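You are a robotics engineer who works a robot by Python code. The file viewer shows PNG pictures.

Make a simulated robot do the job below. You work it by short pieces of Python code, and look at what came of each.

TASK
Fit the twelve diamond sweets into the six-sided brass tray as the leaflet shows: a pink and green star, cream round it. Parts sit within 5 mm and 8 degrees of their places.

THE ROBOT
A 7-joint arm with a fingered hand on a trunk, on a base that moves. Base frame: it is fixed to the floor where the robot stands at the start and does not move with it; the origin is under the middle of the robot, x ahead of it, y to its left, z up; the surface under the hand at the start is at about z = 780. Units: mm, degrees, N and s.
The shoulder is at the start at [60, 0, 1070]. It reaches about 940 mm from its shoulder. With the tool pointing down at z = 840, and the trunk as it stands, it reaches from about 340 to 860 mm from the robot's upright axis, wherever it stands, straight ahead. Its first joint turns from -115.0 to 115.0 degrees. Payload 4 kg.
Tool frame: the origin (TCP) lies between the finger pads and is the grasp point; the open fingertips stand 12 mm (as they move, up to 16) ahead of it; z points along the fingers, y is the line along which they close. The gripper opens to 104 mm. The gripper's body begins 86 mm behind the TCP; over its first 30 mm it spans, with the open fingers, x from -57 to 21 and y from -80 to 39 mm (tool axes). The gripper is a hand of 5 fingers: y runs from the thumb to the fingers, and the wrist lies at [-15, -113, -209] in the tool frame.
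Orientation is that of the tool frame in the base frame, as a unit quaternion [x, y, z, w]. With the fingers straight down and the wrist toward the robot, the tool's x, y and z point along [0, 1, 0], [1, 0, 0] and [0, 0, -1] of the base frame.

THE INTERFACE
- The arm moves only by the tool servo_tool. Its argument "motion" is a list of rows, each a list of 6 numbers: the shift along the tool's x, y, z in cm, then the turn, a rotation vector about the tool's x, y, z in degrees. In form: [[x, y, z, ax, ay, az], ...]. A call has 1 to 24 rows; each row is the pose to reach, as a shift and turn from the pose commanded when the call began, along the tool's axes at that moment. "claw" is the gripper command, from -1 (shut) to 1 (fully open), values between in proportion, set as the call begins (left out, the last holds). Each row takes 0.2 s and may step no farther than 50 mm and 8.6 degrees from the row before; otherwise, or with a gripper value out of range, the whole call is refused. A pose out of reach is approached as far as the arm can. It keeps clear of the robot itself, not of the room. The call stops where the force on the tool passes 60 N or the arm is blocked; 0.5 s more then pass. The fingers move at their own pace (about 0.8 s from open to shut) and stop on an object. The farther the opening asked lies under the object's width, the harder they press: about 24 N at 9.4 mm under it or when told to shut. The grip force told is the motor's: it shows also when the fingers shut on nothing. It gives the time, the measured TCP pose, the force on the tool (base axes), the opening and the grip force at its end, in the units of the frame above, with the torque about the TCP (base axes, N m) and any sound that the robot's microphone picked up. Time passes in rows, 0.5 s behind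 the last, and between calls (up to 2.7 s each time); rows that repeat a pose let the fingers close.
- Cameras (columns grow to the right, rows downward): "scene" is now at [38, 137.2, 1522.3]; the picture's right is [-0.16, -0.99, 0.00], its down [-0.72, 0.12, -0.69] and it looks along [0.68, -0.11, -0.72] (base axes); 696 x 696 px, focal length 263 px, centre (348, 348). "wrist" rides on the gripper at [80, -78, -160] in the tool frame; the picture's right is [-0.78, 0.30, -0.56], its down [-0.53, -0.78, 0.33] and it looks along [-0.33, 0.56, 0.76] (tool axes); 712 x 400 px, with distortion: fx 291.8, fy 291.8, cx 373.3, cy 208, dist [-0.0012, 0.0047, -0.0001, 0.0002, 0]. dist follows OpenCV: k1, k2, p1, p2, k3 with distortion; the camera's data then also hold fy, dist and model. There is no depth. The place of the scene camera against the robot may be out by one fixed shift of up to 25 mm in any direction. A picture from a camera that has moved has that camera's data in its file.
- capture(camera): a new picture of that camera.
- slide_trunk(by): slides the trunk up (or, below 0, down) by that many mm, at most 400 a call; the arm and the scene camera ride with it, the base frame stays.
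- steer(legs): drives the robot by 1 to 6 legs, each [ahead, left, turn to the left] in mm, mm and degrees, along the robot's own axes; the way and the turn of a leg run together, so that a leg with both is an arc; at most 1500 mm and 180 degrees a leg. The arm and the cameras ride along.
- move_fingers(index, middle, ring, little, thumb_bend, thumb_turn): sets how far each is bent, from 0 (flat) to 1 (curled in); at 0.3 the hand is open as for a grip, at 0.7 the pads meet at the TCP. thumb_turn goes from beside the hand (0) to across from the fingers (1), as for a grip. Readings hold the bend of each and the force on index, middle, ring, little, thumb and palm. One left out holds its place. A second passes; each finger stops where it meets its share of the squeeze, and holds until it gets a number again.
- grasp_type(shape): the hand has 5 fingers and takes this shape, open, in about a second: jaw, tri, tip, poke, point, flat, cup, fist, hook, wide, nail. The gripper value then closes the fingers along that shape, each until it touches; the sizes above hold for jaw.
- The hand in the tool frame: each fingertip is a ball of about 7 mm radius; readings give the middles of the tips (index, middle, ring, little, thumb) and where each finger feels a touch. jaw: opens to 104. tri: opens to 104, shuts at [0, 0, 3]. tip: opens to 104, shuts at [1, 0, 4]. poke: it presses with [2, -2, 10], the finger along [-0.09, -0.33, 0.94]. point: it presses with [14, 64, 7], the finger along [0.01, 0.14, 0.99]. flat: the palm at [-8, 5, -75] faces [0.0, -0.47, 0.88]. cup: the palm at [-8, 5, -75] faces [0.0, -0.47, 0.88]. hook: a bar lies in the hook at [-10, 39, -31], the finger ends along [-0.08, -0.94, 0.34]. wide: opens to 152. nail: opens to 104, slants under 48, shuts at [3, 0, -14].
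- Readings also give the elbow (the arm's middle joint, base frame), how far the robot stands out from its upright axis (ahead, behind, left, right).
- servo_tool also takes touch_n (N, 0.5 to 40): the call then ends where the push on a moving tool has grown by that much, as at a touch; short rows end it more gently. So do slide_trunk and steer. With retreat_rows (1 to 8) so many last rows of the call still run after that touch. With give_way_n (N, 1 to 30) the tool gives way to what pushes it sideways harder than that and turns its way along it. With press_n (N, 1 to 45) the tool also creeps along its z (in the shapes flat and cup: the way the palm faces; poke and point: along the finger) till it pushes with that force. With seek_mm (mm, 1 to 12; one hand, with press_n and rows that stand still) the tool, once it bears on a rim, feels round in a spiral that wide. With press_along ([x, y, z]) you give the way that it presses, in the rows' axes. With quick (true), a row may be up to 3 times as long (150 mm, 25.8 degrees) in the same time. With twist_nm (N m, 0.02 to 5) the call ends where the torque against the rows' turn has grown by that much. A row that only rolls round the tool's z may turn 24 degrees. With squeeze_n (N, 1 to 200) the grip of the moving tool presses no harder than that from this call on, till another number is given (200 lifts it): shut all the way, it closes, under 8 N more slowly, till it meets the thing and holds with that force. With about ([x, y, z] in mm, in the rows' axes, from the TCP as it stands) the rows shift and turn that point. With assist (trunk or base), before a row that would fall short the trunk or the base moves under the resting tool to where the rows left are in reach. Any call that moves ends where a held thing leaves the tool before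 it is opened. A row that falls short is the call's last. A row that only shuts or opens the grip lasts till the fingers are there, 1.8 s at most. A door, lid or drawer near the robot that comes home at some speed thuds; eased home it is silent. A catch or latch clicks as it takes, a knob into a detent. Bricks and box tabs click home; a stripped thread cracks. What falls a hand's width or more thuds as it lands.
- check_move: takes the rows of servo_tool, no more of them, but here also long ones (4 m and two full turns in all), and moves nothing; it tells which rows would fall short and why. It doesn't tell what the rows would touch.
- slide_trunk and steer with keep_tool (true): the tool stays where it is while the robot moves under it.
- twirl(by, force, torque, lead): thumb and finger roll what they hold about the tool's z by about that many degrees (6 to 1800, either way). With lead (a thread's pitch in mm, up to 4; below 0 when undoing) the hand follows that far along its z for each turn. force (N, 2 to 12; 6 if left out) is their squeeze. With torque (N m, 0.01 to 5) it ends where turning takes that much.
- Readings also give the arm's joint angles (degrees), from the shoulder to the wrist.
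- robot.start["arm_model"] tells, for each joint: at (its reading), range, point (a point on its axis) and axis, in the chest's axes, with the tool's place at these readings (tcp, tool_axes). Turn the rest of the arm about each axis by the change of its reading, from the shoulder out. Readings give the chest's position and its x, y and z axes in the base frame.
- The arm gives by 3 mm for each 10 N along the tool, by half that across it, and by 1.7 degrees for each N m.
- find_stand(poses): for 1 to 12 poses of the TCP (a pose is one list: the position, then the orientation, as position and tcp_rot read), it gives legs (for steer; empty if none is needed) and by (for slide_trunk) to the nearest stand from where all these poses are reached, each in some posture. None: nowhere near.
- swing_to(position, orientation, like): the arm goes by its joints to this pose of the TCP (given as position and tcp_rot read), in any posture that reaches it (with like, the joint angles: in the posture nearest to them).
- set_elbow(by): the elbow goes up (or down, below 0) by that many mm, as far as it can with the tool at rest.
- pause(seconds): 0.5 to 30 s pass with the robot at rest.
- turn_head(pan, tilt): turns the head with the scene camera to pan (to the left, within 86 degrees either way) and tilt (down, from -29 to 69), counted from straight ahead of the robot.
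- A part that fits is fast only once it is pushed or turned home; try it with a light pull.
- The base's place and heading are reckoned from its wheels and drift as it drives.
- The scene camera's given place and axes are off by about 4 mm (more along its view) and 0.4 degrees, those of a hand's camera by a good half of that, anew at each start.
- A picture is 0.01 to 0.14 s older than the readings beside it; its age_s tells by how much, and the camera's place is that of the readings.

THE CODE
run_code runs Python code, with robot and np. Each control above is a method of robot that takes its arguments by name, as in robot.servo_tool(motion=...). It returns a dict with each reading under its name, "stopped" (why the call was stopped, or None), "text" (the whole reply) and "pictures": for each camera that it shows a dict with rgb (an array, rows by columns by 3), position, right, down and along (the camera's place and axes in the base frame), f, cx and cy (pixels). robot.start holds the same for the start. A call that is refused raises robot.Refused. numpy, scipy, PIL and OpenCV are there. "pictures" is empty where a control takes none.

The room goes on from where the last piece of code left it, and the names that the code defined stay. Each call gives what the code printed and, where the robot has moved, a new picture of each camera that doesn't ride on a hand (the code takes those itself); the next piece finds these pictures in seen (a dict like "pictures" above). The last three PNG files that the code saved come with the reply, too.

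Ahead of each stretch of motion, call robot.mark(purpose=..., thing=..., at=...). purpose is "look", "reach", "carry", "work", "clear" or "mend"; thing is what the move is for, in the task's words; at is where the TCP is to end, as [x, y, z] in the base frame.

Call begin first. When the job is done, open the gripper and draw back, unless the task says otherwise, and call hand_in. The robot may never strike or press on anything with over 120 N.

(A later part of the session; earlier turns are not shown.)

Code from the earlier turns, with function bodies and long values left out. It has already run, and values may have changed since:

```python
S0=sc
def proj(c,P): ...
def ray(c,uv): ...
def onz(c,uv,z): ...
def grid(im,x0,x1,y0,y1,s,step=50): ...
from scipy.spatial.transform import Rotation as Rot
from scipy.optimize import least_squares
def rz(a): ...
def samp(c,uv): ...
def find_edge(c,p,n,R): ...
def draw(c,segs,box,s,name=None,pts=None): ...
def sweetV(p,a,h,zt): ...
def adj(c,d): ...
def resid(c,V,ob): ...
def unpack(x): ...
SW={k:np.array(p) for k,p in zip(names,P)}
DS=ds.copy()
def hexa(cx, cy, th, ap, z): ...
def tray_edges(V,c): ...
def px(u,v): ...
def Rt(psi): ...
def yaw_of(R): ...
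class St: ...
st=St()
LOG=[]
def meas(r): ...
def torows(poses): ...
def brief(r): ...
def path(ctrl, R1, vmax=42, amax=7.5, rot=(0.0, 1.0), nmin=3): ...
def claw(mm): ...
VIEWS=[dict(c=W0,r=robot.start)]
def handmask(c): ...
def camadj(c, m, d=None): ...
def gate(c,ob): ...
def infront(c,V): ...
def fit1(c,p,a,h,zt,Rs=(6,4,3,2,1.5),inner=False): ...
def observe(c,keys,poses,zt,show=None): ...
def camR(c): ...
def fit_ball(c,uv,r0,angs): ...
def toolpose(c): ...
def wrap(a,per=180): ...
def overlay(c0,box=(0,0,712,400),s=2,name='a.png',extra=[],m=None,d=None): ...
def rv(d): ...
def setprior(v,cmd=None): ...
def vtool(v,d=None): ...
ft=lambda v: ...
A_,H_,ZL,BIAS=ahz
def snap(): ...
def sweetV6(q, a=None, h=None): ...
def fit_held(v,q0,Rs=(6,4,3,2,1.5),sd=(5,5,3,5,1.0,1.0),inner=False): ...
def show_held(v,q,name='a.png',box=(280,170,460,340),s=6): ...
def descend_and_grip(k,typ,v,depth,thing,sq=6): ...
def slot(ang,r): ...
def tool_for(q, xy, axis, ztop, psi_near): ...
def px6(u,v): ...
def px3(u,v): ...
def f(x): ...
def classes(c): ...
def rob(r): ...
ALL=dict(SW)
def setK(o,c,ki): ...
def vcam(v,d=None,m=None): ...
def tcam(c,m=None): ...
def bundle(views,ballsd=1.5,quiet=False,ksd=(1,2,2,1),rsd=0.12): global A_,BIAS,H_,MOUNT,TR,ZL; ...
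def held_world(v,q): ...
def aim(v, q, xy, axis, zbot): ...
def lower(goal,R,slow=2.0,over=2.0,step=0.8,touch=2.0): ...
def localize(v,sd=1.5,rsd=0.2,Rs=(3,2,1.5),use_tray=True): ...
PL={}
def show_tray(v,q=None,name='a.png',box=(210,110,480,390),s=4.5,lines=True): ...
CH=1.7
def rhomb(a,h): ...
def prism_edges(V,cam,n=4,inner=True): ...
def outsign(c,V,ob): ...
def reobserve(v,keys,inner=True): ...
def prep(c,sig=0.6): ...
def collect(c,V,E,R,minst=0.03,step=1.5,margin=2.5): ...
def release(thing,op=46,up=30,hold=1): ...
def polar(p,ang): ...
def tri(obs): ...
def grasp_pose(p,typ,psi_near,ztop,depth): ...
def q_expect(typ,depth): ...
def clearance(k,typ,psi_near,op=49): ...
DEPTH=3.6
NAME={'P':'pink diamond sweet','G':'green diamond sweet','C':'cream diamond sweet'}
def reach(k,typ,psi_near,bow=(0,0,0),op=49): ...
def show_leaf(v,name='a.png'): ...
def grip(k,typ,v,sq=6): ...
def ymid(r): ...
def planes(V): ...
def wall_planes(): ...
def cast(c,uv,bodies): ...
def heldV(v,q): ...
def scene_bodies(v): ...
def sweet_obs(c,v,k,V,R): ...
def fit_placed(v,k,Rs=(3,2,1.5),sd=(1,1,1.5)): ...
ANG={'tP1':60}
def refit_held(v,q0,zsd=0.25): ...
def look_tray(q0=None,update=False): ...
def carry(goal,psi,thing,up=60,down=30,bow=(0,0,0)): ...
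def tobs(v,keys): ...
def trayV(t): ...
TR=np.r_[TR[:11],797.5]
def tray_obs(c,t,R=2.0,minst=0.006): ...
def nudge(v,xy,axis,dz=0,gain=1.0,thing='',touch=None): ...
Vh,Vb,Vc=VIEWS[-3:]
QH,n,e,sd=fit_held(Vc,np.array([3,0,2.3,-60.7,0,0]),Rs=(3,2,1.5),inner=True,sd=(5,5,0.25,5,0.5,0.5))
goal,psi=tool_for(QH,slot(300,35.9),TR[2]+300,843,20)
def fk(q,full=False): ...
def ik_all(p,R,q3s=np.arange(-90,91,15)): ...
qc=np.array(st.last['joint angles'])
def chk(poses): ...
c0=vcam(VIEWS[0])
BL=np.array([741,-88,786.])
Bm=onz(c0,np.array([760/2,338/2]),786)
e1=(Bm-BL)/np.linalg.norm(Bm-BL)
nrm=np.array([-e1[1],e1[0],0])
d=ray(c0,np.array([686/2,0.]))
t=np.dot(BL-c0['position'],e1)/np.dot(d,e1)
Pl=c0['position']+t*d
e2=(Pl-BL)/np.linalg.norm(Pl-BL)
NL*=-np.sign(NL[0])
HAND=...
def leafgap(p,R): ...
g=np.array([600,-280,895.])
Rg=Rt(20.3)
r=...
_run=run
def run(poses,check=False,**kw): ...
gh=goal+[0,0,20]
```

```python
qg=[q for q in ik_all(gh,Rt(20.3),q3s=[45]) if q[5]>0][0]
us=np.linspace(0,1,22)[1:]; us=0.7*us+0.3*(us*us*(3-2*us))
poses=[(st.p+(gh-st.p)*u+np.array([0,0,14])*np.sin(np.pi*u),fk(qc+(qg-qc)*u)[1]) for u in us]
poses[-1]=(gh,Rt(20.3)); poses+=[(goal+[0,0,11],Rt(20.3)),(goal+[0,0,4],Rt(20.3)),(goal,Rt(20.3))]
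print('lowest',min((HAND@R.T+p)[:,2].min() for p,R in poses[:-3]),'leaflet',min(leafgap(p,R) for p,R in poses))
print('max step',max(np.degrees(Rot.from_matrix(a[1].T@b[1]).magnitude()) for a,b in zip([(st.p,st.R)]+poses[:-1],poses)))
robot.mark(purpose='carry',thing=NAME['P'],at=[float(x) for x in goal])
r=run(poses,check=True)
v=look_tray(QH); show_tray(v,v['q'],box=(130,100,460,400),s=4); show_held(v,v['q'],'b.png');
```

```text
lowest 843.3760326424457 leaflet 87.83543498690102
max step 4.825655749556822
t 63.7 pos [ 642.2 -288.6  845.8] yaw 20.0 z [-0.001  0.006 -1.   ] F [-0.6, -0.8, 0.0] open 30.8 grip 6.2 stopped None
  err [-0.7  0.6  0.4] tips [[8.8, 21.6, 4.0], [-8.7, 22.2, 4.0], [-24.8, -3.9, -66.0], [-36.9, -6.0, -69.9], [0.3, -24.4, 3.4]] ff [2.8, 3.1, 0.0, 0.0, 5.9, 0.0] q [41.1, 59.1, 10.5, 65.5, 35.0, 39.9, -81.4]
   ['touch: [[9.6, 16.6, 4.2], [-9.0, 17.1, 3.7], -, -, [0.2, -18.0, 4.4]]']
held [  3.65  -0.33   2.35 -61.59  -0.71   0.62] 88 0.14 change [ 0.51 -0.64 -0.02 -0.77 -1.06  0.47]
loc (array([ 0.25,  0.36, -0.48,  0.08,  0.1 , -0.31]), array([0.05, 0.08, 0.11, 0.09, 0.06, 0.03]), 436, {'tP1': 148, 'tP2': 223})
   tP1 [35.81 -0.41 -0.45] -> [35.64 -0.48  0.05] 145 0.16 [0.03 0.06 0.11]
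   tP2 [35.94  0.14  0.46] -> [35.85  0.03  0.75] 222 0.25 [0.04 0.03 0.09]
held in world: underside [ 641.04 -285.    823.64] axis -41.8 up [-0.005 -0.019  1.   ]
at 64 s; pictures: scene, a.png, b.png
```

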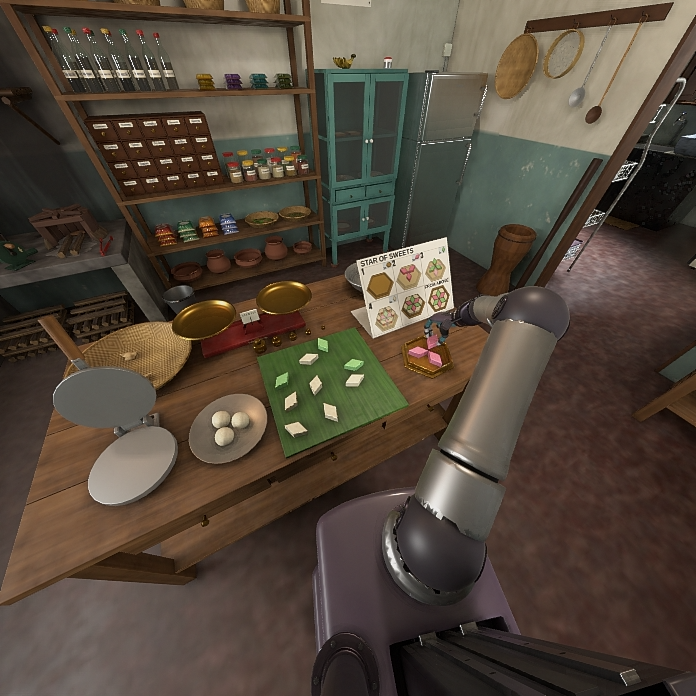

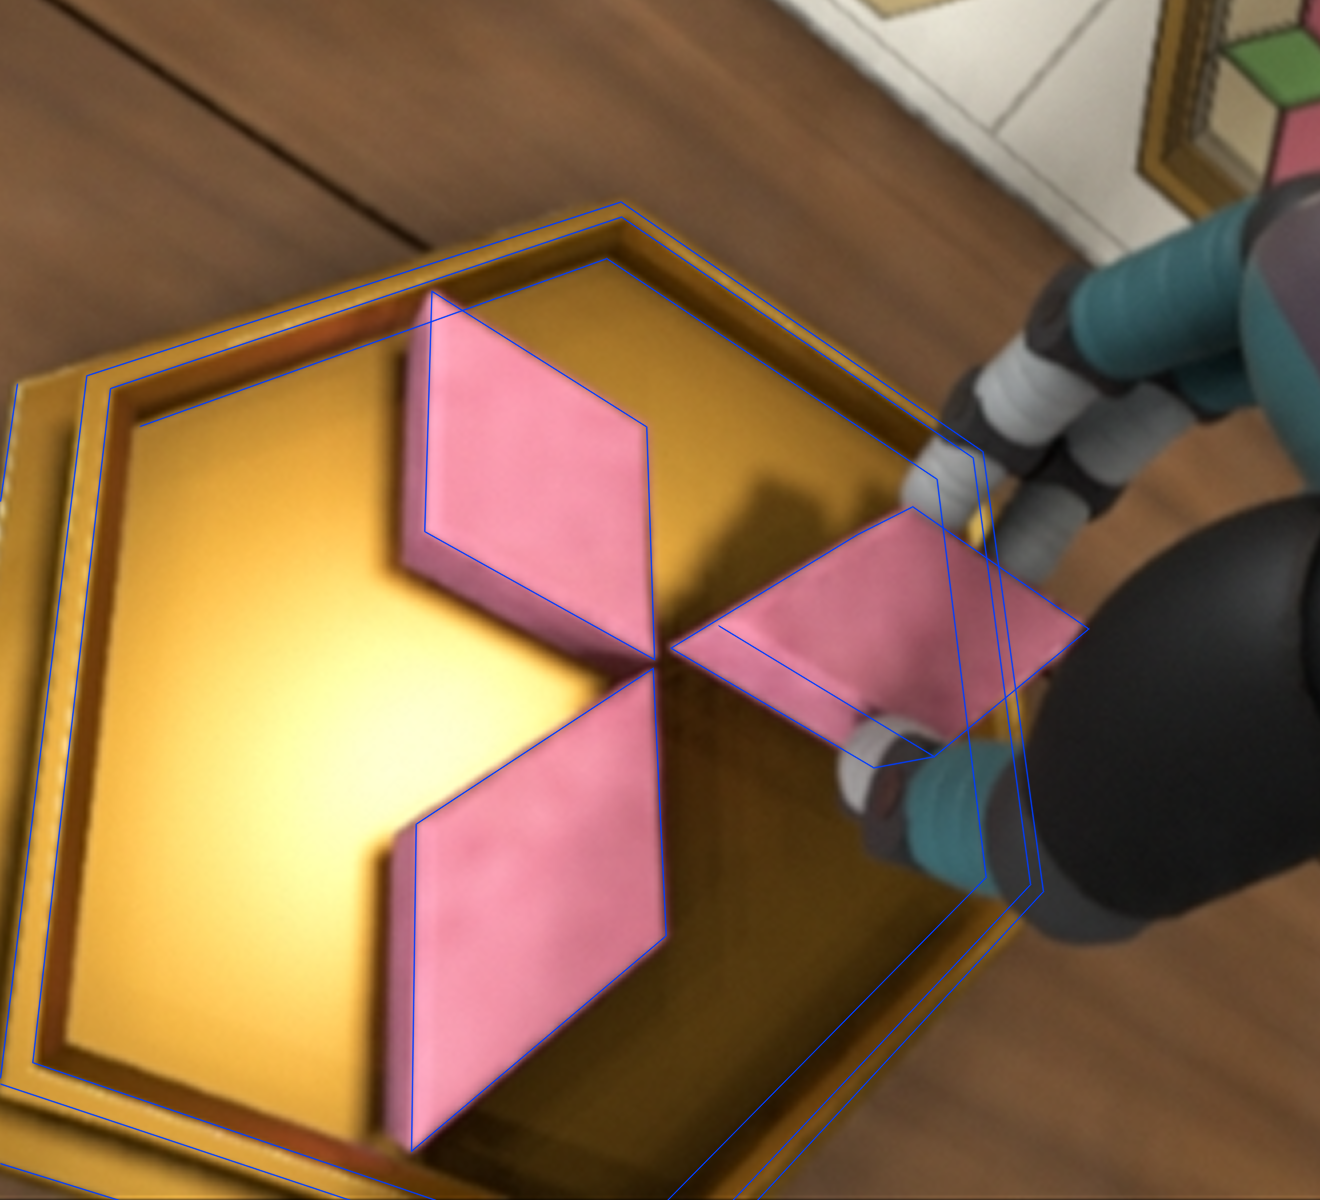

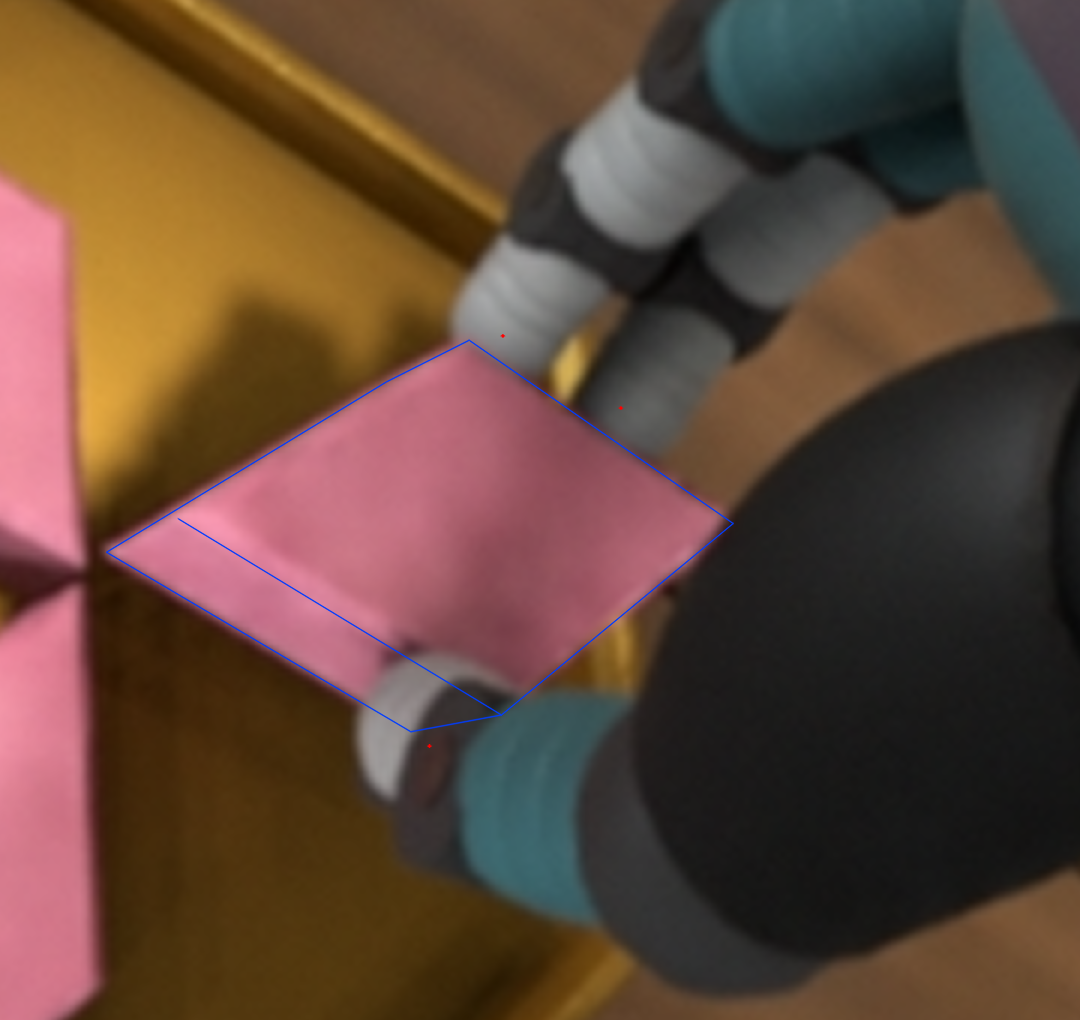

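```python
Vt3=v; QH=v['q'].copy()
goal,R=aim(v,QH,slot(300,36.0),TR[2]+300,TR[9]); print(goal-st.p,yaw_of(R)-yaw_of(st.R))
robot.mark(purpose='carry',thing=NAME['P'],at=[float(x) for x in goal])
r=lower(goal,R,slow=1.5,over=1.0,touch=2.5)
v=look_tray(QH); top,bot,ax,up=held_world(v,v['q']); print(polar(np.r_[(top+bot)[:2]/2,ax],300))
show_tray(v,v['q'],box=(130,100,460,400),s=4);
```

```text
[  1.32229555  -1.020011   -27.50740244] 1.2550648981236918
t 65.8 pos [ 643.2 -289.4  818.7] yaw 20.9 z [-0.001  0.006 -1.   ] F [-0.6, 0.0, -0.1] open 31.0 grip 5.7 stopped None
  err [-1.1  0.8  1.7] tips [[8.8, 21.6, 4.0], [-8.7, 22.2, 4.0], [-24.8, -3.9, -66.0], [-36.9, -6.0, -69.9], [0.3, -24.4, 3.4]] ff [2.7, 3.2, 0.0, 0.1, 5.8, 0.1] q [41.6, 62.5, 11.5, 64.0, 34.8, 39.0, -83.6]
   ['touch: [[8.5, 17.6, 4.3], [-9.3, 17.4, 4.6], -, -, [0.1, -17.9, 3.7]]']
held [  3.44  -0.28   2.47 -61.25  -0.6    0.63] 94 0.13 change [-0.21  0.04  0.12  0.34  0.1   0.01]
loc (array([ 0.16, -0.43,  0.11,  0.22,  0.02, -0.36]), array([0.03, 0.03, 0.1 , 0.08, 0.05, 0.02]), 443, {'tP1': 214, 'tP2': 249})
   tP1 [35.81 -0.41 -0.45] -> [35.79 -0.45 -0.14] 220 0.11 [0.02 0.04 0.09]
   tP2 [35.94  0.14  0.46] -> [35.9   0.1   0.52] 250 0.24 [0.03 0.03 0.07]
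held in world: underside [ 641.9  -286.88  796.68] axis -40.4 up [-0.004 -0.021  1.   ]
[36.27 -0.89  0.08]
at 66 s; pictures: scene, a.png
```

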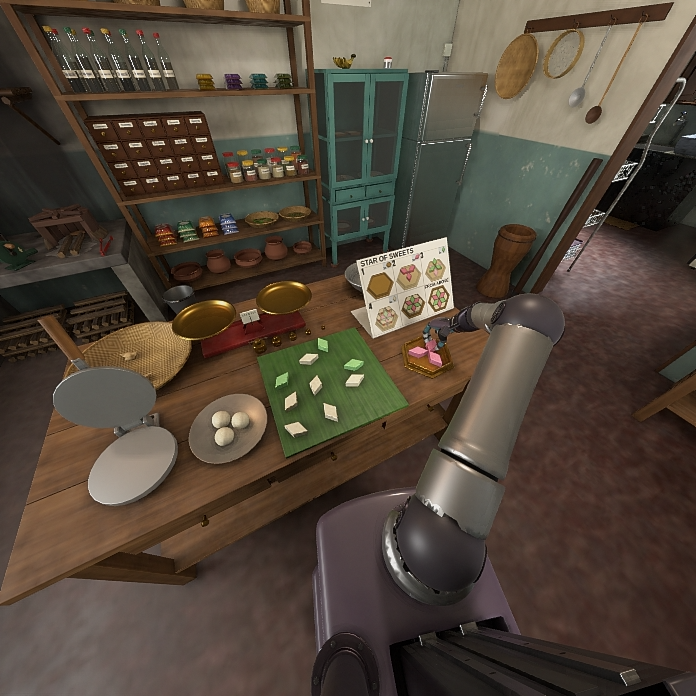

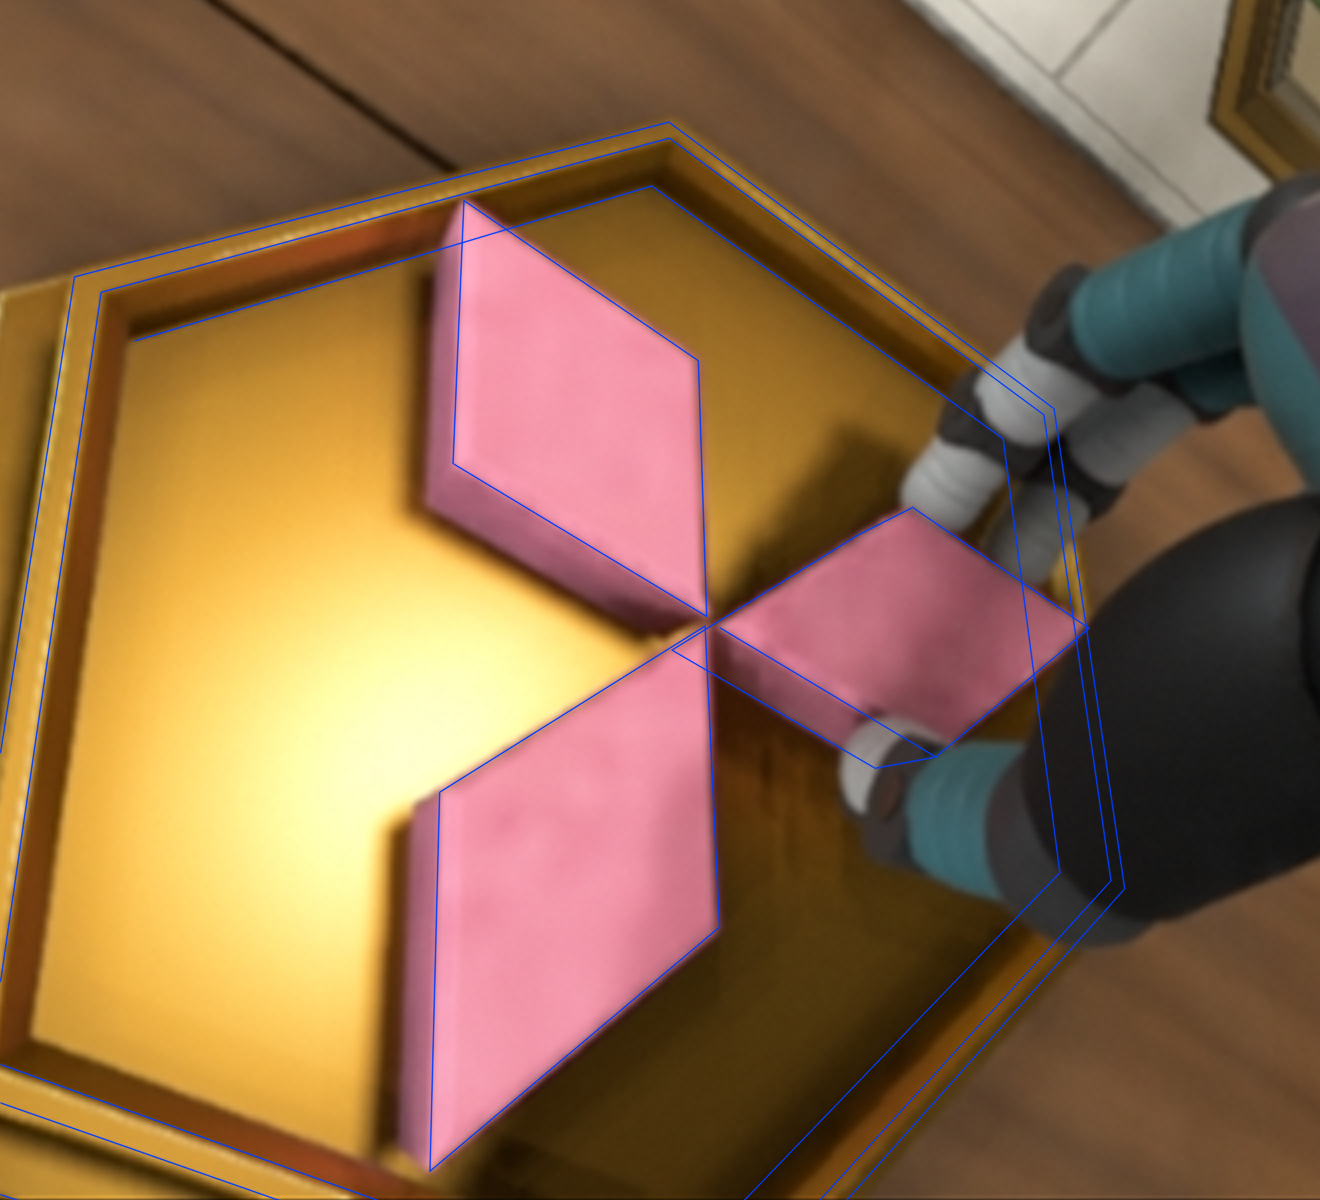

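```python
r=nudge(v,slot(300,35.9),TR[2]+300,dz=-0.5,gain=0.9,thing=NAME['P'])
r=release(NAME['P'],49)
ANG['tP3']=300; PL['tP3']=ALL['tP3']=np.r_[slot(300,36.0),TR[2]+300]
v=look_tray(update=True); show_tray(v,box=(130,100,460,400),s=4); Vp3=v
```

```text
t 66.4 pos [ 643.2 -288.   816.8] yaw 20.9 z [-0.001  0.006 -1.   ] F [0.5, 0.5, 2.9] open 31.3 grip 6.4 stopped None
  err [-1.3  1.4  0.3] tips [[8.8, 21.6, 4.0], [-8.7, 22.2, 4.0], [-24.8, -3.9, -66.0], [-36.9, -6.0, -69.9], [0.3, -24.4, 3.4]] ff [2.6, 3.5, 0.1, 0.1, 6.1, 0.2] q [41.6, 62.6, 11.5, 64.1, 34.8, 38.9, -83.6]
   ['touch: [[9.4, 16.6, 3.5], [-9.2, 17.1, 4.2], -, -, [0.3, -18.2, 3.6]]']
t 68.7 pos [ 642.8 -290.   846.5] yaw 20.9 z [-0.001  0.006 -1.   ] F [0.5, -0.8, 0.3] open 48.4 grip 0.1 stopped None
  err [-1.7 -0.6  0. ] tips [[9.5, 30.1, 4.1], [-9.0, 31.3, 3.5], [-24.6, -7.0, -56.8], [-36.1, -7.6, -61.8], [-0.3, -32.8, 2.5]] ff [0.0, 0.0, 0.0, 0.0, 0.1, 0.0] q [40.5, 59.3, 9.4, 64.7, 36.0, 41.4, -82.4]
loc (array([ 0.28,  0.57,  0.13, -0.17,  0.2 , -0.28]), array([0.05, 0.07, 0.1 , 0.08, 0.06, 0.03]), 473, {'tP1': 143, 'tP2': 216, 'tP3': 103})
   tP1 [35.81 -0.41 -0.45] -> [35.84 -0.48  0.17] 143 0.18 [0.03 0.06 0.11]
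   tP2 [35.94  0.14  0.46] -> [35.64  0.05  0.56] 215 0.2 [0.04 0.03 0.09]
   tP3 [36.  0.  0.] -> [36.21 -0.25  0.68] 102 0.13 [0.07 0.08 0.19]
at 69 s; pictures: scene, a.png
```

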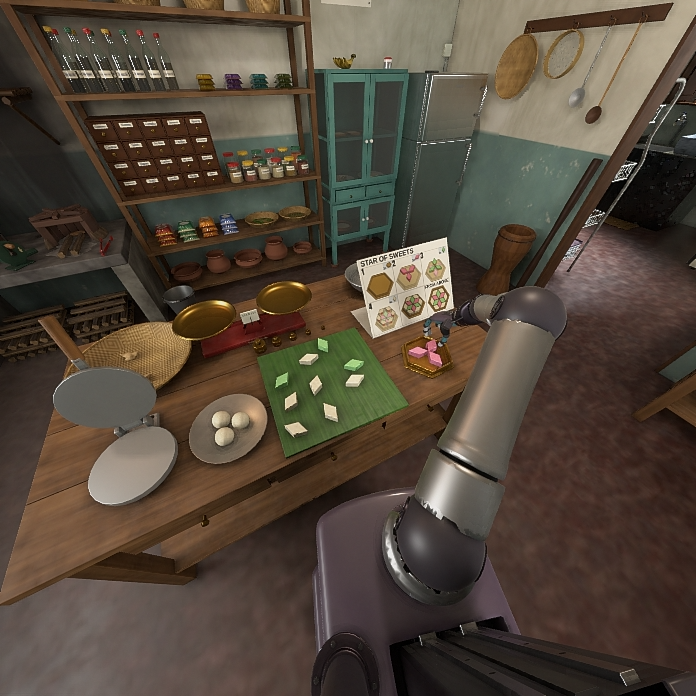

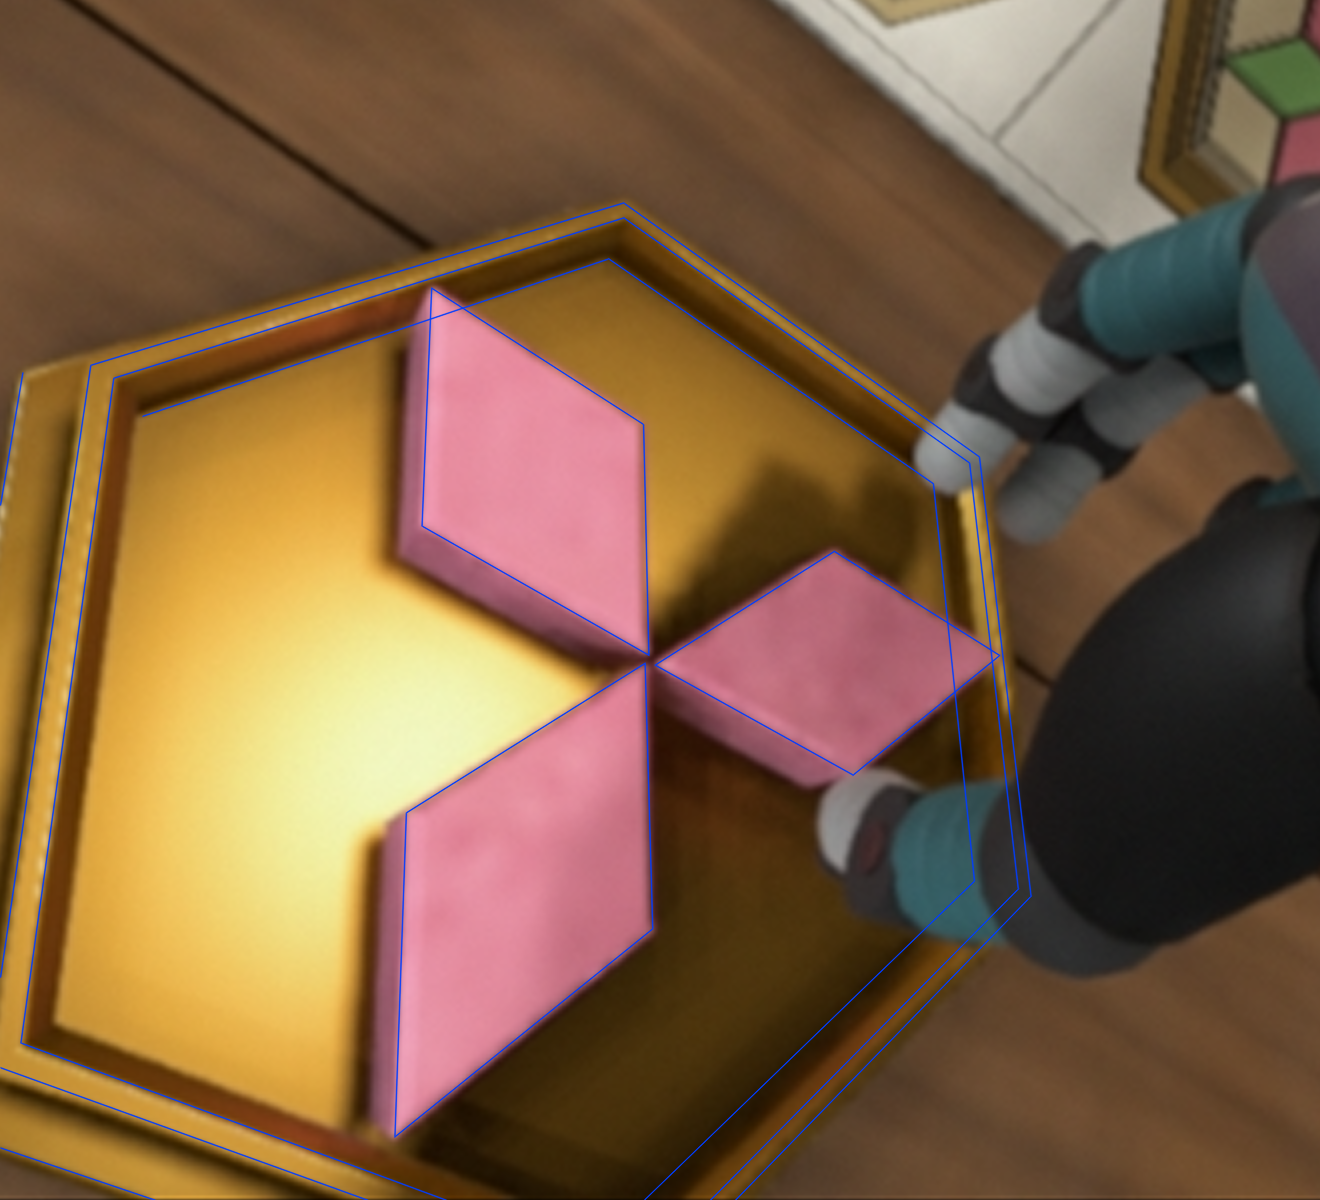

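```python
for k in SW: SW[k]=ALL[k].copy()
def seq(items):
    poses=[]
    for k,typ,near,ang,rad,ppsi in items:
        gp,ps=grasp_pose(SW[k],typ,near,ZL+H_,DEPTH); sl=np.r_[slot(ang,rad),828]
        poses+=[(gp+[0,0,45],Rt(ps)),(gp,Rt(ps)),(gp+[0,0,55],Rt(ps)),(sl+[0,0,40],Rt(ppsi)),(sl,Rt(ppsi)),(sl+[0,0,25],Rt(ppsi))]
    return chk(poses)[:200]
print(seq([('G1','A',30,240,36,19.5),('G3','B',20,120,36,19.5),('G2','B',80,0,36,79.5)]))
print(seq([('G3','B',20,120,36,19.5),('G1','A',30,240,36,19.5),('G2','B',80,0,36,79.5)]))
print(seq([('G2','A',-30,0,36,-40.5),('G1','A',30,240,36,19.5),('G3','B',20,120,36,19.5)]))
print(seq([('C1','A',50,330,62,19.5),('C2','A',45,150,62,19.5),('C3','B',47,30,62,19.5)]))
print(seq([('C5','B',30,210,62,19.5),('C4','B',90,270,62,79.5),('C6','A',7,90,62,-40.5)]))
print(seq([('C5','B',30,210,62,19.5),('C6','B',127,270,62,79.5),('C4','B',90,90,62,79.5)]))
Sx=adj(S0,np.r_[0,0,0,0,0,0.])
def f(d):
    c=adj(S0,d); return np.r_[(proj(c,np.array([np.r_[ALL[k][:2],ZL+H_] for k in ks_]))-uv_).ravel(),d[3:]/0.4]
ks_=['P1a','P2','P3','G1','G2','C1','C2','C3','C4']
old={'P1a':(463.6,-12.5),'P2':(746,28.7),'P3':(673.7,289.5),'G1':(613.2,23.8),'G2':(733,125.1),'C1':(544.3,33.3),'C2':(668.6,183.4),'C3':(546.7,167.5),'C4':(435.6,130.6)}
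uv_=proj(adj(S0,DS),np.array([np.r_[old[k],802.5] for k in ks_])); DS=least_squares(f,DS).x; print(DS.round(1)); Sx=adj(S0,DS)
ctr=tri([(Sx,(284,295)),(vcam(Vh),(884/1.6,190/1.6))]); print('pan middle',ctr.round())
print('pan rim',onz(Sx,np.array([[257,300],[311,291],[284,309]]),ctr[2]).round())
```

```text
every row is in reach
every row is in reach
every row is in reach
every row is in reach
would fall short: row 10, 11, 12 (row 10: joint 4 at its end (1 is at the shoulder); short by 16.0 mm and 0.0 degrees; another posture of the arm reaches the last pose; with assist the robot looks for
would fall short: row 10, 11, 12 (row 10: joint 4 at its end (1 is at the shoulder); short by 15.0 mm and 1.0 degrees; another posture of the arm reaches the last pose; with assist the robot looks for
[-20.6  -4.5  -5.8  -0.    0.   -0.1]
pan middle [915. 239. 904.]
pan rim [[902. 344. 904.]
 [929. 133. 904.]
 [828. 241. 904.]]
at 69 s; pictures: scene
```

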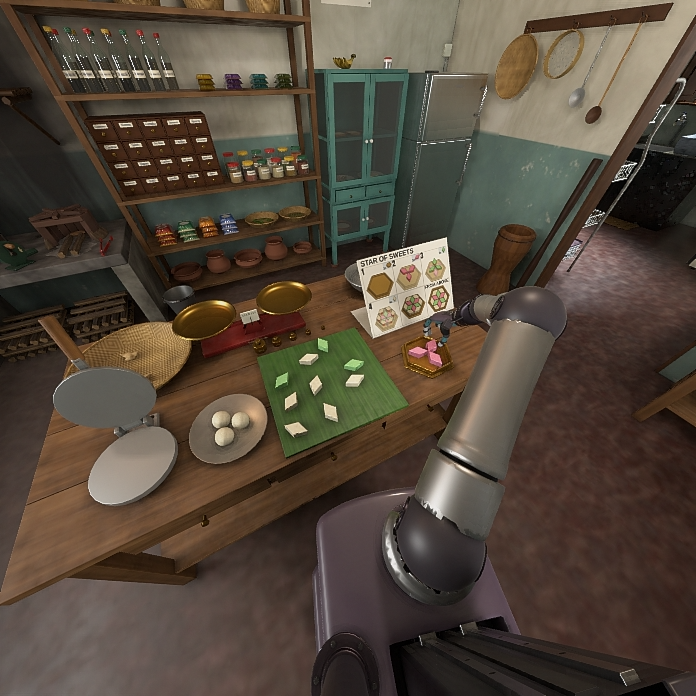

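```python
DEPTH=2.8
def run(poses,check=None,**kw):
    far=max(np.linalg.norm(p-st.p) for p,R in poses)>45
    if check or (check is None and far):
        t=chk(poses)
        if 'every row is in reach' not in t: raise RuntimeError('not moved: '+t)
    r=_run(poses,**kw)
    if 'out of reach' in r['text']:
        st.p,st.R=meas(r); raise RuntimeError('fell short')
    return r
def brief(r):
    p,R=meas(r); ex=[l for l in r['text'].split('\n') if any(w in l.lower() for w in('sound','short','heard','thud','click'))]
    print('t',r['time_s'],'pos',p,'yaw %.1f'%yaw_of(R),'err',(p-st.p).round(1),'F',r['wrist_force'],'open',r['opening'],'ff',r['finger forces'][:2]+r['finger forces'][4:5],'q',[round(x) for x in r['joint angles']],'| stopped',r['stopped'],ex or '')
def grip(k,typ,v,sq=6):
    gp,psi=grasp_pose(SW[k],typ,yaw_of(st.R),ZL+H_,DEPTH)
    tp,tR=vtool(v); goal=st.p+(gp-tp)-[0,0,0.3]; psi=yaw_of(st.R)+psi-yaw_of(tR)
    robot.mark(purpose='reach',thing=NAME[k[0]],at=[float(x) for x in goal])
    r=run(path([[goal[0],goal[1],(goal[2]+st.p[2])/2+5],goal],Rt(psi),vmax=14),touch_n=5)
    v=snap(); qe=q_expect(typ,DEPTH); q,n,e,sd=fit_held(v,qe,inner=True,sd=(5,5,0.7,5,0.3,0.3)); dq=q-qe
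    good=not(r['stopped'] or n<60 or e>0.4 or abs(dq[0])>2.5 or abs(dq[1])>4 or abs(dq[3])>5 or max(r['finger forces'])>1)
    zs=None
    if good:
        loc=localize(v,use_tray=False,sd=0.8); zs=vtool(v)[0][2]-(ZL+H_); print('loc',loc)
    print('before closing',q.round(1),n,round(e,2),'zs',zs)
    if not good or not -1.0<zs<2.5:
        print('NOT closing'); show_held(v,q,'b.png'); return v,None
    return close(k,q,zs,sq)
def close(k,q,zs,sq=6):
    r=run([(st.p,st.R)],claw=-1,squeeze_n=sq); v=snap(); q=q.copy(); q[2]=zs
    q,n,e,sd=fit_held(v,q,Rs=(3,2,1.5),inner=True,sd=(5,5,0.25,5,0.5,0.5)); print('held',q.round(2),n,round(e,2),'finger mid %.2f'%ymid(r),[l for l in r['text'].split('\n') if l.startswith('touch')]); show_held(v,q,'b.png',s=4)
    return v,q
v,ok=reach('G1','A',30); show_leaf(v)
if ok: v,q=grip('G1','A',v)
```

```text
t 71.3 pos [601.4  21.3 844.3] yaw 35.4 err [-0.8  2.2 -0.6] F [0.6, -0.1, -0.5] open 48.4 ff [0.0, 0.0, 0.0] q [24, 45, 23, 98, 39, 16, -83] | stopped None 
loc (array([0.55, 0.35, 0.26, 0.02, 0.41, 0.07]), array([0.04, 0.03, 0.07, 0.03, 0.02, 0.01]), 0, {'G2': 109, 'C1': 172, 'C2': 165, 'C3': 294, 'C5': 130, 'G3': 55, 'G1': 139})
target [-0.03  0.02 -0.24] 141 0.17 ok True
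t 73.9 pos [600.5  18.7 814.7] yaw 35.2 err [-2.1  0.6  0.2] F [-0.8, -0.6, -0.4] open 48.4 ff [0.0, 0.1, 0.0] q [26, 50, 25, 98, 39, 12, -86] | stopped None 
loc (array([ 0.11,  0.5 ,  0.47, -0.07,  0.36,  0.11]), array([0.03, 0.03, 0.07, 0.03, 0.02, 0.01]), 0, {'G2': 114, 'C1': 199, 'C2': 187, 'C3': 348, 'G1': 138})
before closing [-4.   0.2  1.4 59.9  0.  -0.2] 140 0.11 zs 1.3703102913199245
t 75.5 pos [600.4  18.5 814.3] yaw 35.2 err [-2.2  0.4 -0.2] F [0.7, 1.0, 0.5] open 31.9 ff [2.8, 2.5, 5.4] q [26, 50, 26, 98, 39, 12, -86] | stopped None 
held [-4.13  0.28  1.26 59.97  0.24 -0.11] 116 0.11 finger mid -0.78 ['touch: [[9.2, 16.7, 4.2], [-8.8, 16.6, 4.2], -, -, [0.7, -18.1, 3.0]]']
at 75 s; pictures: scene, a.png, b.png
```

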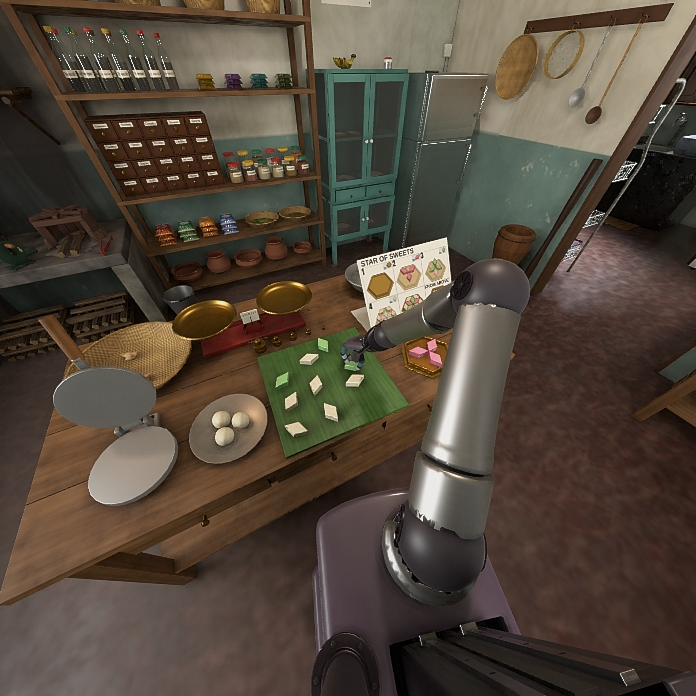

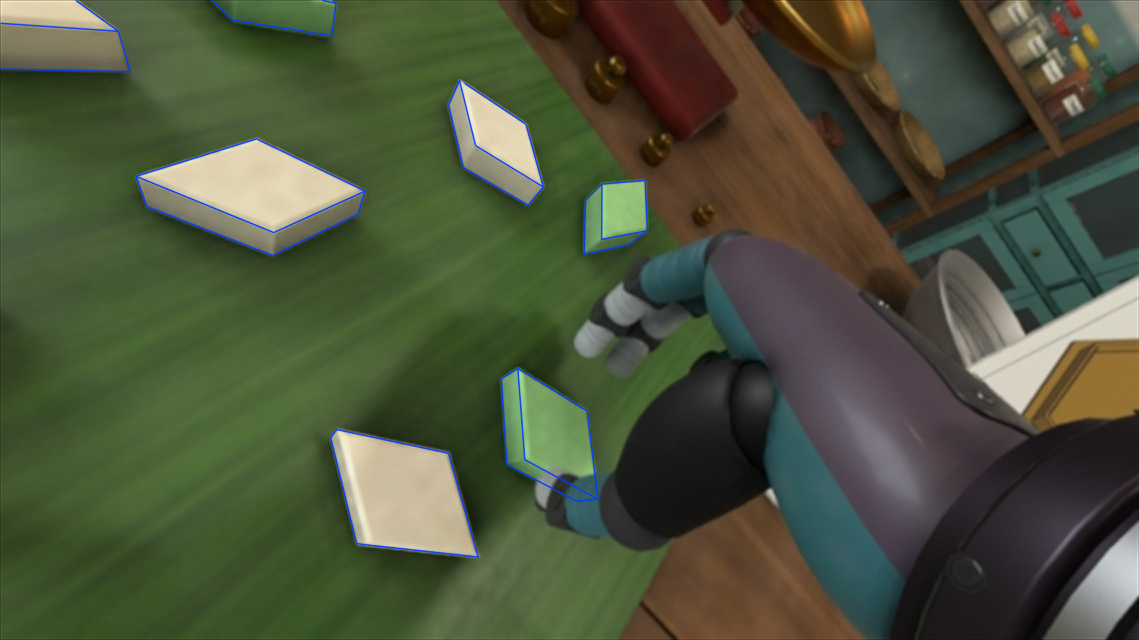

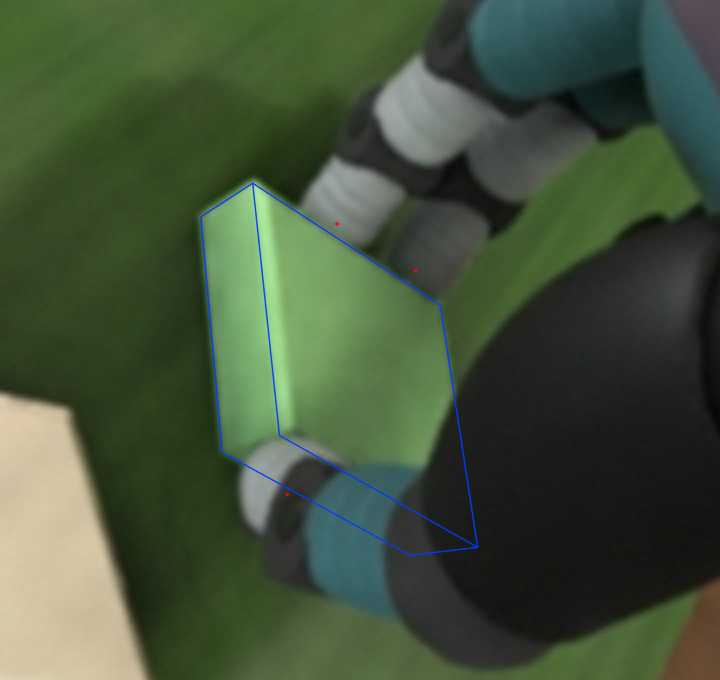

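```python
QH=q.copy(); SW.pop('G1')
def go_hover(k,ang,rad,axis,psi_near,bow=(-15,0,0)):
    goal,psi=tool_for(QH,slot(ang,rad),axis,843,psi_near)
    r=carry(goal,psi,NAME[k[0]],bow=bow)
    if r['finger forces'][4]<3: print('GRIP LOST?')
    v=look_tray(QH); top,bot,ax,up=held_world(v,v['q']); print('polar',polar(np.r_[(top+bot)[:2]/2,ax],ang))
    return v
v=go_hover('G1',240,38.3,TR[2]+240,20); show_tray(v,v['q'],box=(130,100,460,400),s=4); show_held(v,v['q'],'b.png',s=4);
```

```text
t 79.2 pos [ 606.4 -295.6  845.1] yaw 19.2 err [0.2 1.1 0.8] F [-0.8, 0.0, -1.2] open 31.7 ff [2.8, 2.5, 5.3] q [46, 55, 13, 74, 36, 37, -86] | stopped None 
held [-4.04  0.37  1.28 59.71  0.45 -0.25] 87 0.11 change [ 0.1   0.09  0.03 -0.25  0.21 -0.13]
loc (array([-0.26, -0.18, -0.29,  0.05, -0.06, -0.19]), array([0.06, 0.07, 0.15, 0.09, 0.07, 0.04]), 403, {'tP1': 157, 'tP2': 146, 'tP3': 14})
   tP1 [35.84 -0.48  0.17] -> [36.08 -0.47 -0.32] 162 0.19 [0.04 0.06 0.15]
   tP2 [35.64  0.05  0.56] -> [35.61  0.07  0.53] 146 0.19 [0.06 0.04 0.11]
   tP3 [36.21 -0.25  0.68] -> [36.21 -0.25  0.68] 0 9 None
held in world: underside [ 607.43 -300.07  824.35] axis 78.8 up [0.004 0.01  1.   ]
polar [37.87 -0.49 -0.68]
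at 79 s; pictures: scene, a.png, b.png
```

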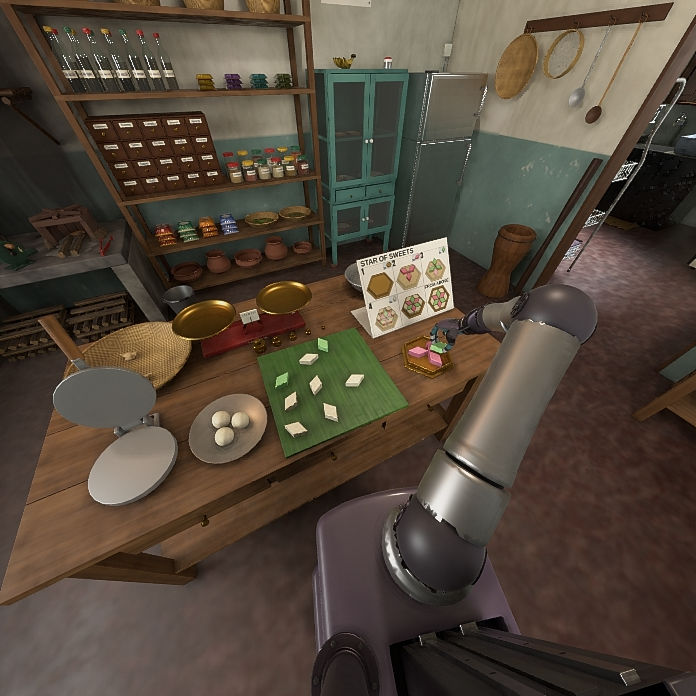

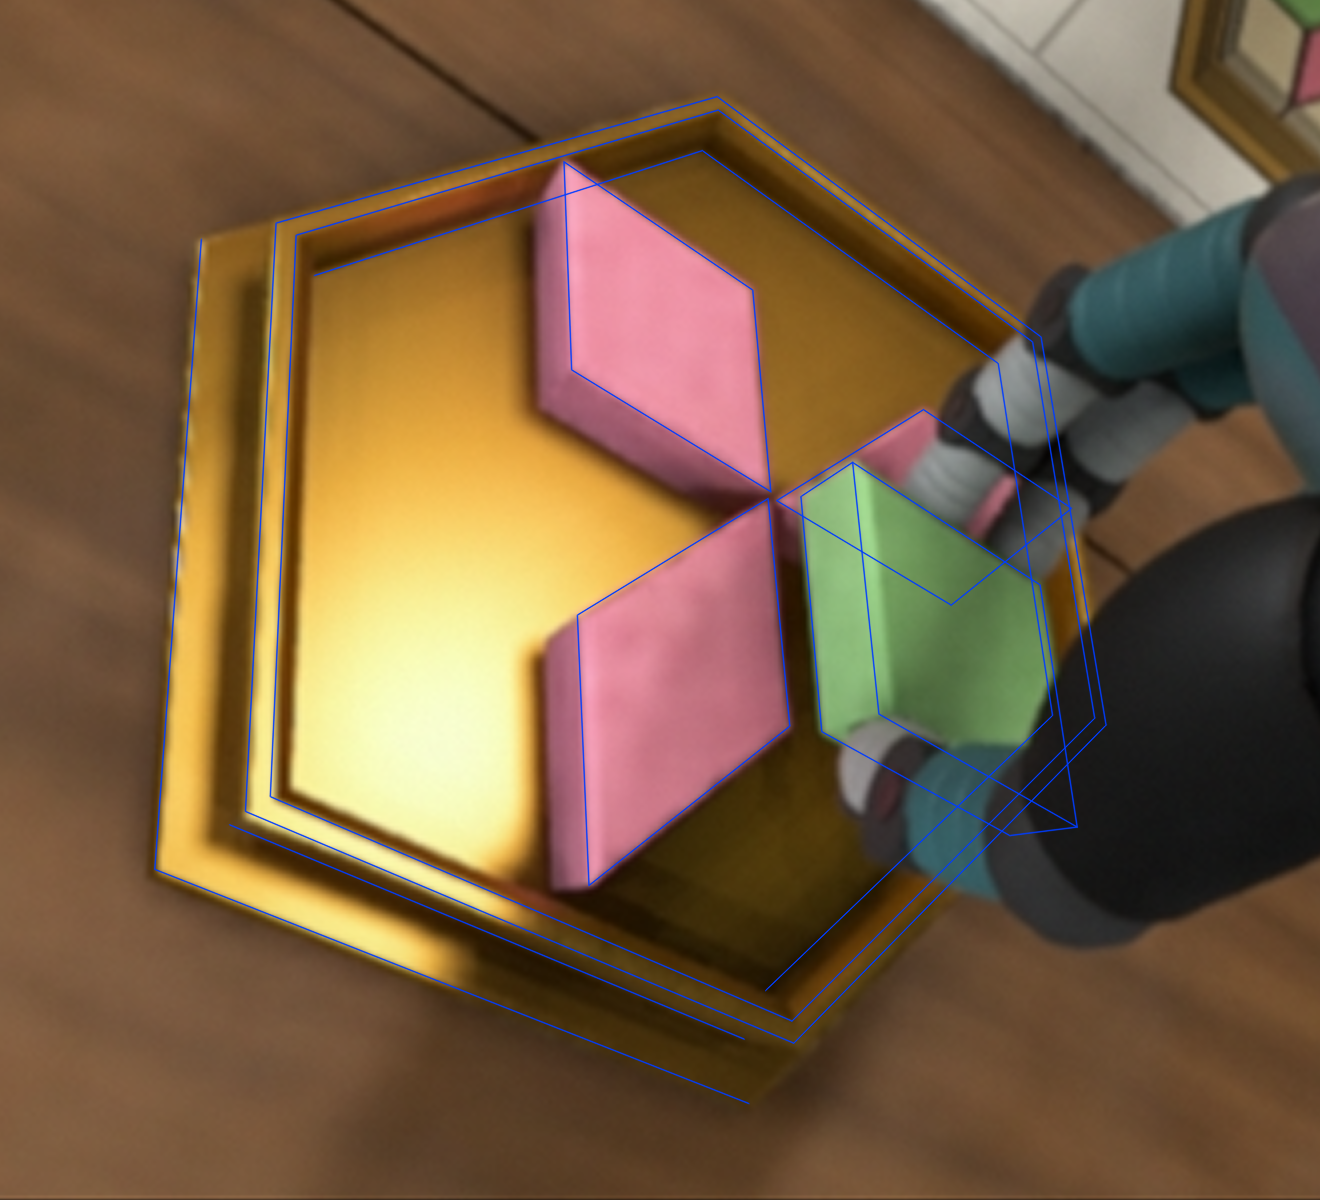

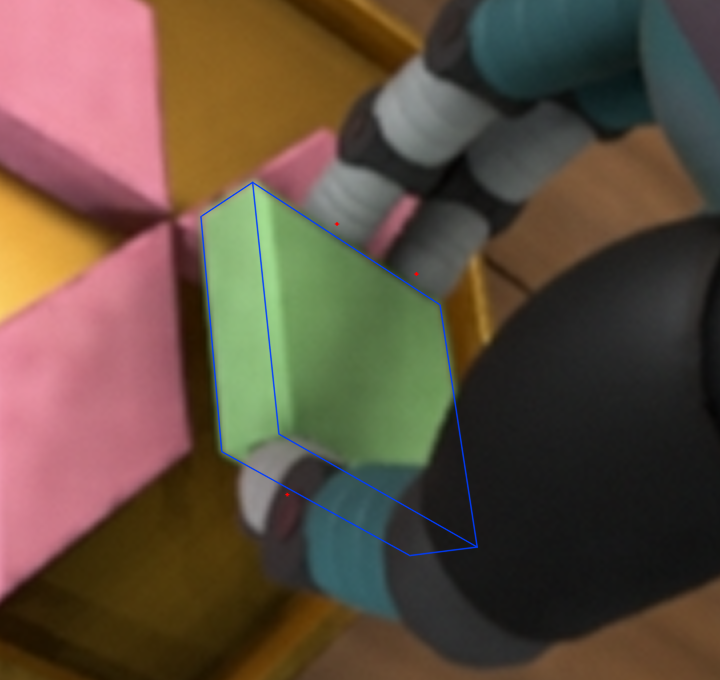

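```python
ZINS=lambda: TR[9]+H_+CH+12.2
def insert(v,xy,axis,thing):
    q=v['q']; top,bot,ax,up=held_world(v,q); zb=bot[2]-(vtool(v)[0][2]-ZINS())
    goal,R=aim(v,q,xy,axis,zb); robot.mark(purpose='carry',thing=thing,at=[float(x) for x in goal])
    p0=st.p.copy(); R0=st.R.copy(); rvv=Rot.from_matrix(R0.T@R).as_rotvec(); poses=[]
    for a,g in[(0.12,0.65),(0.32,1),(0.54,1),(0.74,1),(0.9,1),(1,1)]:
        poses.append((np.r_[p0[:2]+g*(goal[:2]-p0[:2]),p0[2]+a*(goal[2]-p0[2])],R0@Rot.from_rotvec(rvv*g).as_matrix()))
    return run(poses,touch_n=2.0)
def gaps(P):
    # least gap of a sweet at pose P to each neighbour and to the wall (separating sides)
    V=sweetV(P,A_,H_,0)[:4,:2]; out={}
    def sep(A,Bp):
        best=-1e9
        for i in range(4):
            e=A[(i+1)%4]-A[i]; n=np.array([e[1],-e[0]])/np.linalg.norm(e); best=max(best,((Bp-A[i])@n).min())
        return best
    for k,p in PL.items():
        U=sweetV(p,A_,H_,0)[:4,:2]; g=max(sep(V,U),sep(U,V))
        if g<6 and np.linalg.norm(p[:2]-P[:2])>5: out[k]=round(float(g),2)
    for j in range(6):
        a=np.radians(TR[2]+60*j); g=TR[3]-((V-TR[:2])@[np.cos(a),np.sin(a)]).max()
        if g<6: out['w%d'%(60*j)]=round(float(g),2)
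    return out
def report(v,ang):
    top,bot,ax,up=held_world(v,v['q']); P=np.r_[(top+bot)[:2]/2,ax]; print('polar',polar(P,ang),'tcp z %.1f'%vtool(v)[0][2],'gaps',gaps(P)); return P
QH=v['q'].copy(); print(gaps(np.r_[slot(240,35.9),TR[2]+240]))
r=insert(v,slot(240,37.6),TR[2]+240.3,NAME['G'])
v=look_tray(QH); P=report(v,240); show_tray(v,v['q'],box=(230,130,460,380),s=5); show_tray(v,v['q'],'b.png',box=(230,130,460,380),s=5,lines=False);
```

```text
{'tP1': 1.31, 'tP2': 0.56, 'tP3': 0.41, 'w240': 0.94}
t 80.8 pos [ 606.1 -296.2  828.5] yaw 20.2 err [-0.6  0.3 -0.2] F [1.1, -0.2, -0.6] open 31.7 ff [2.8, 2.5, 5.2] q [46, 58, 13, 72, 36, 37, -88] | stopped None 
held [-4.47  0.31  1.6  58.47 -0.71 -2.59] 102 0.29 change [-0.43 -0.06  0.32 -1.24 -1.15 -2.35]
loc (array([ 0.03, -0.15, -0.92,  0.28, -0.15, -0.12]), array([0.05, 0.04, 0.12, 0.08, 0.06, 0.03]), 435, {'tP1': 180, 'tP2': 175, 'tP3': 21})
   tP1 [35.84 -0.48  0.17] -> [36.12 -0.42 -0.51] 178 0.14 [0.03 0.06 0.13]
   tP2 [35.64  0.05  0.56] -> [35.41  0.2  -0.13] 181 0.21 [0.05 0.04 0.12]
   tP3 [36.21 -0.25  0.68] -> [36.26 -0.35  0.39] 22 0.08 [0.99 0.21 0.56]
held in world: underside [ 608.45 -301.52  807.71] axis 78.7 up [-0.03   0.036  0.999]
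polar [38.92  0.41 -0.82] tcp z 828.2 gaps {'tP1': 2.65, 'tP2': 2.31, 'tP3': 1.16, 'w240': -2.08}
at 81 s; pictures: scene, a.png, b.png
```

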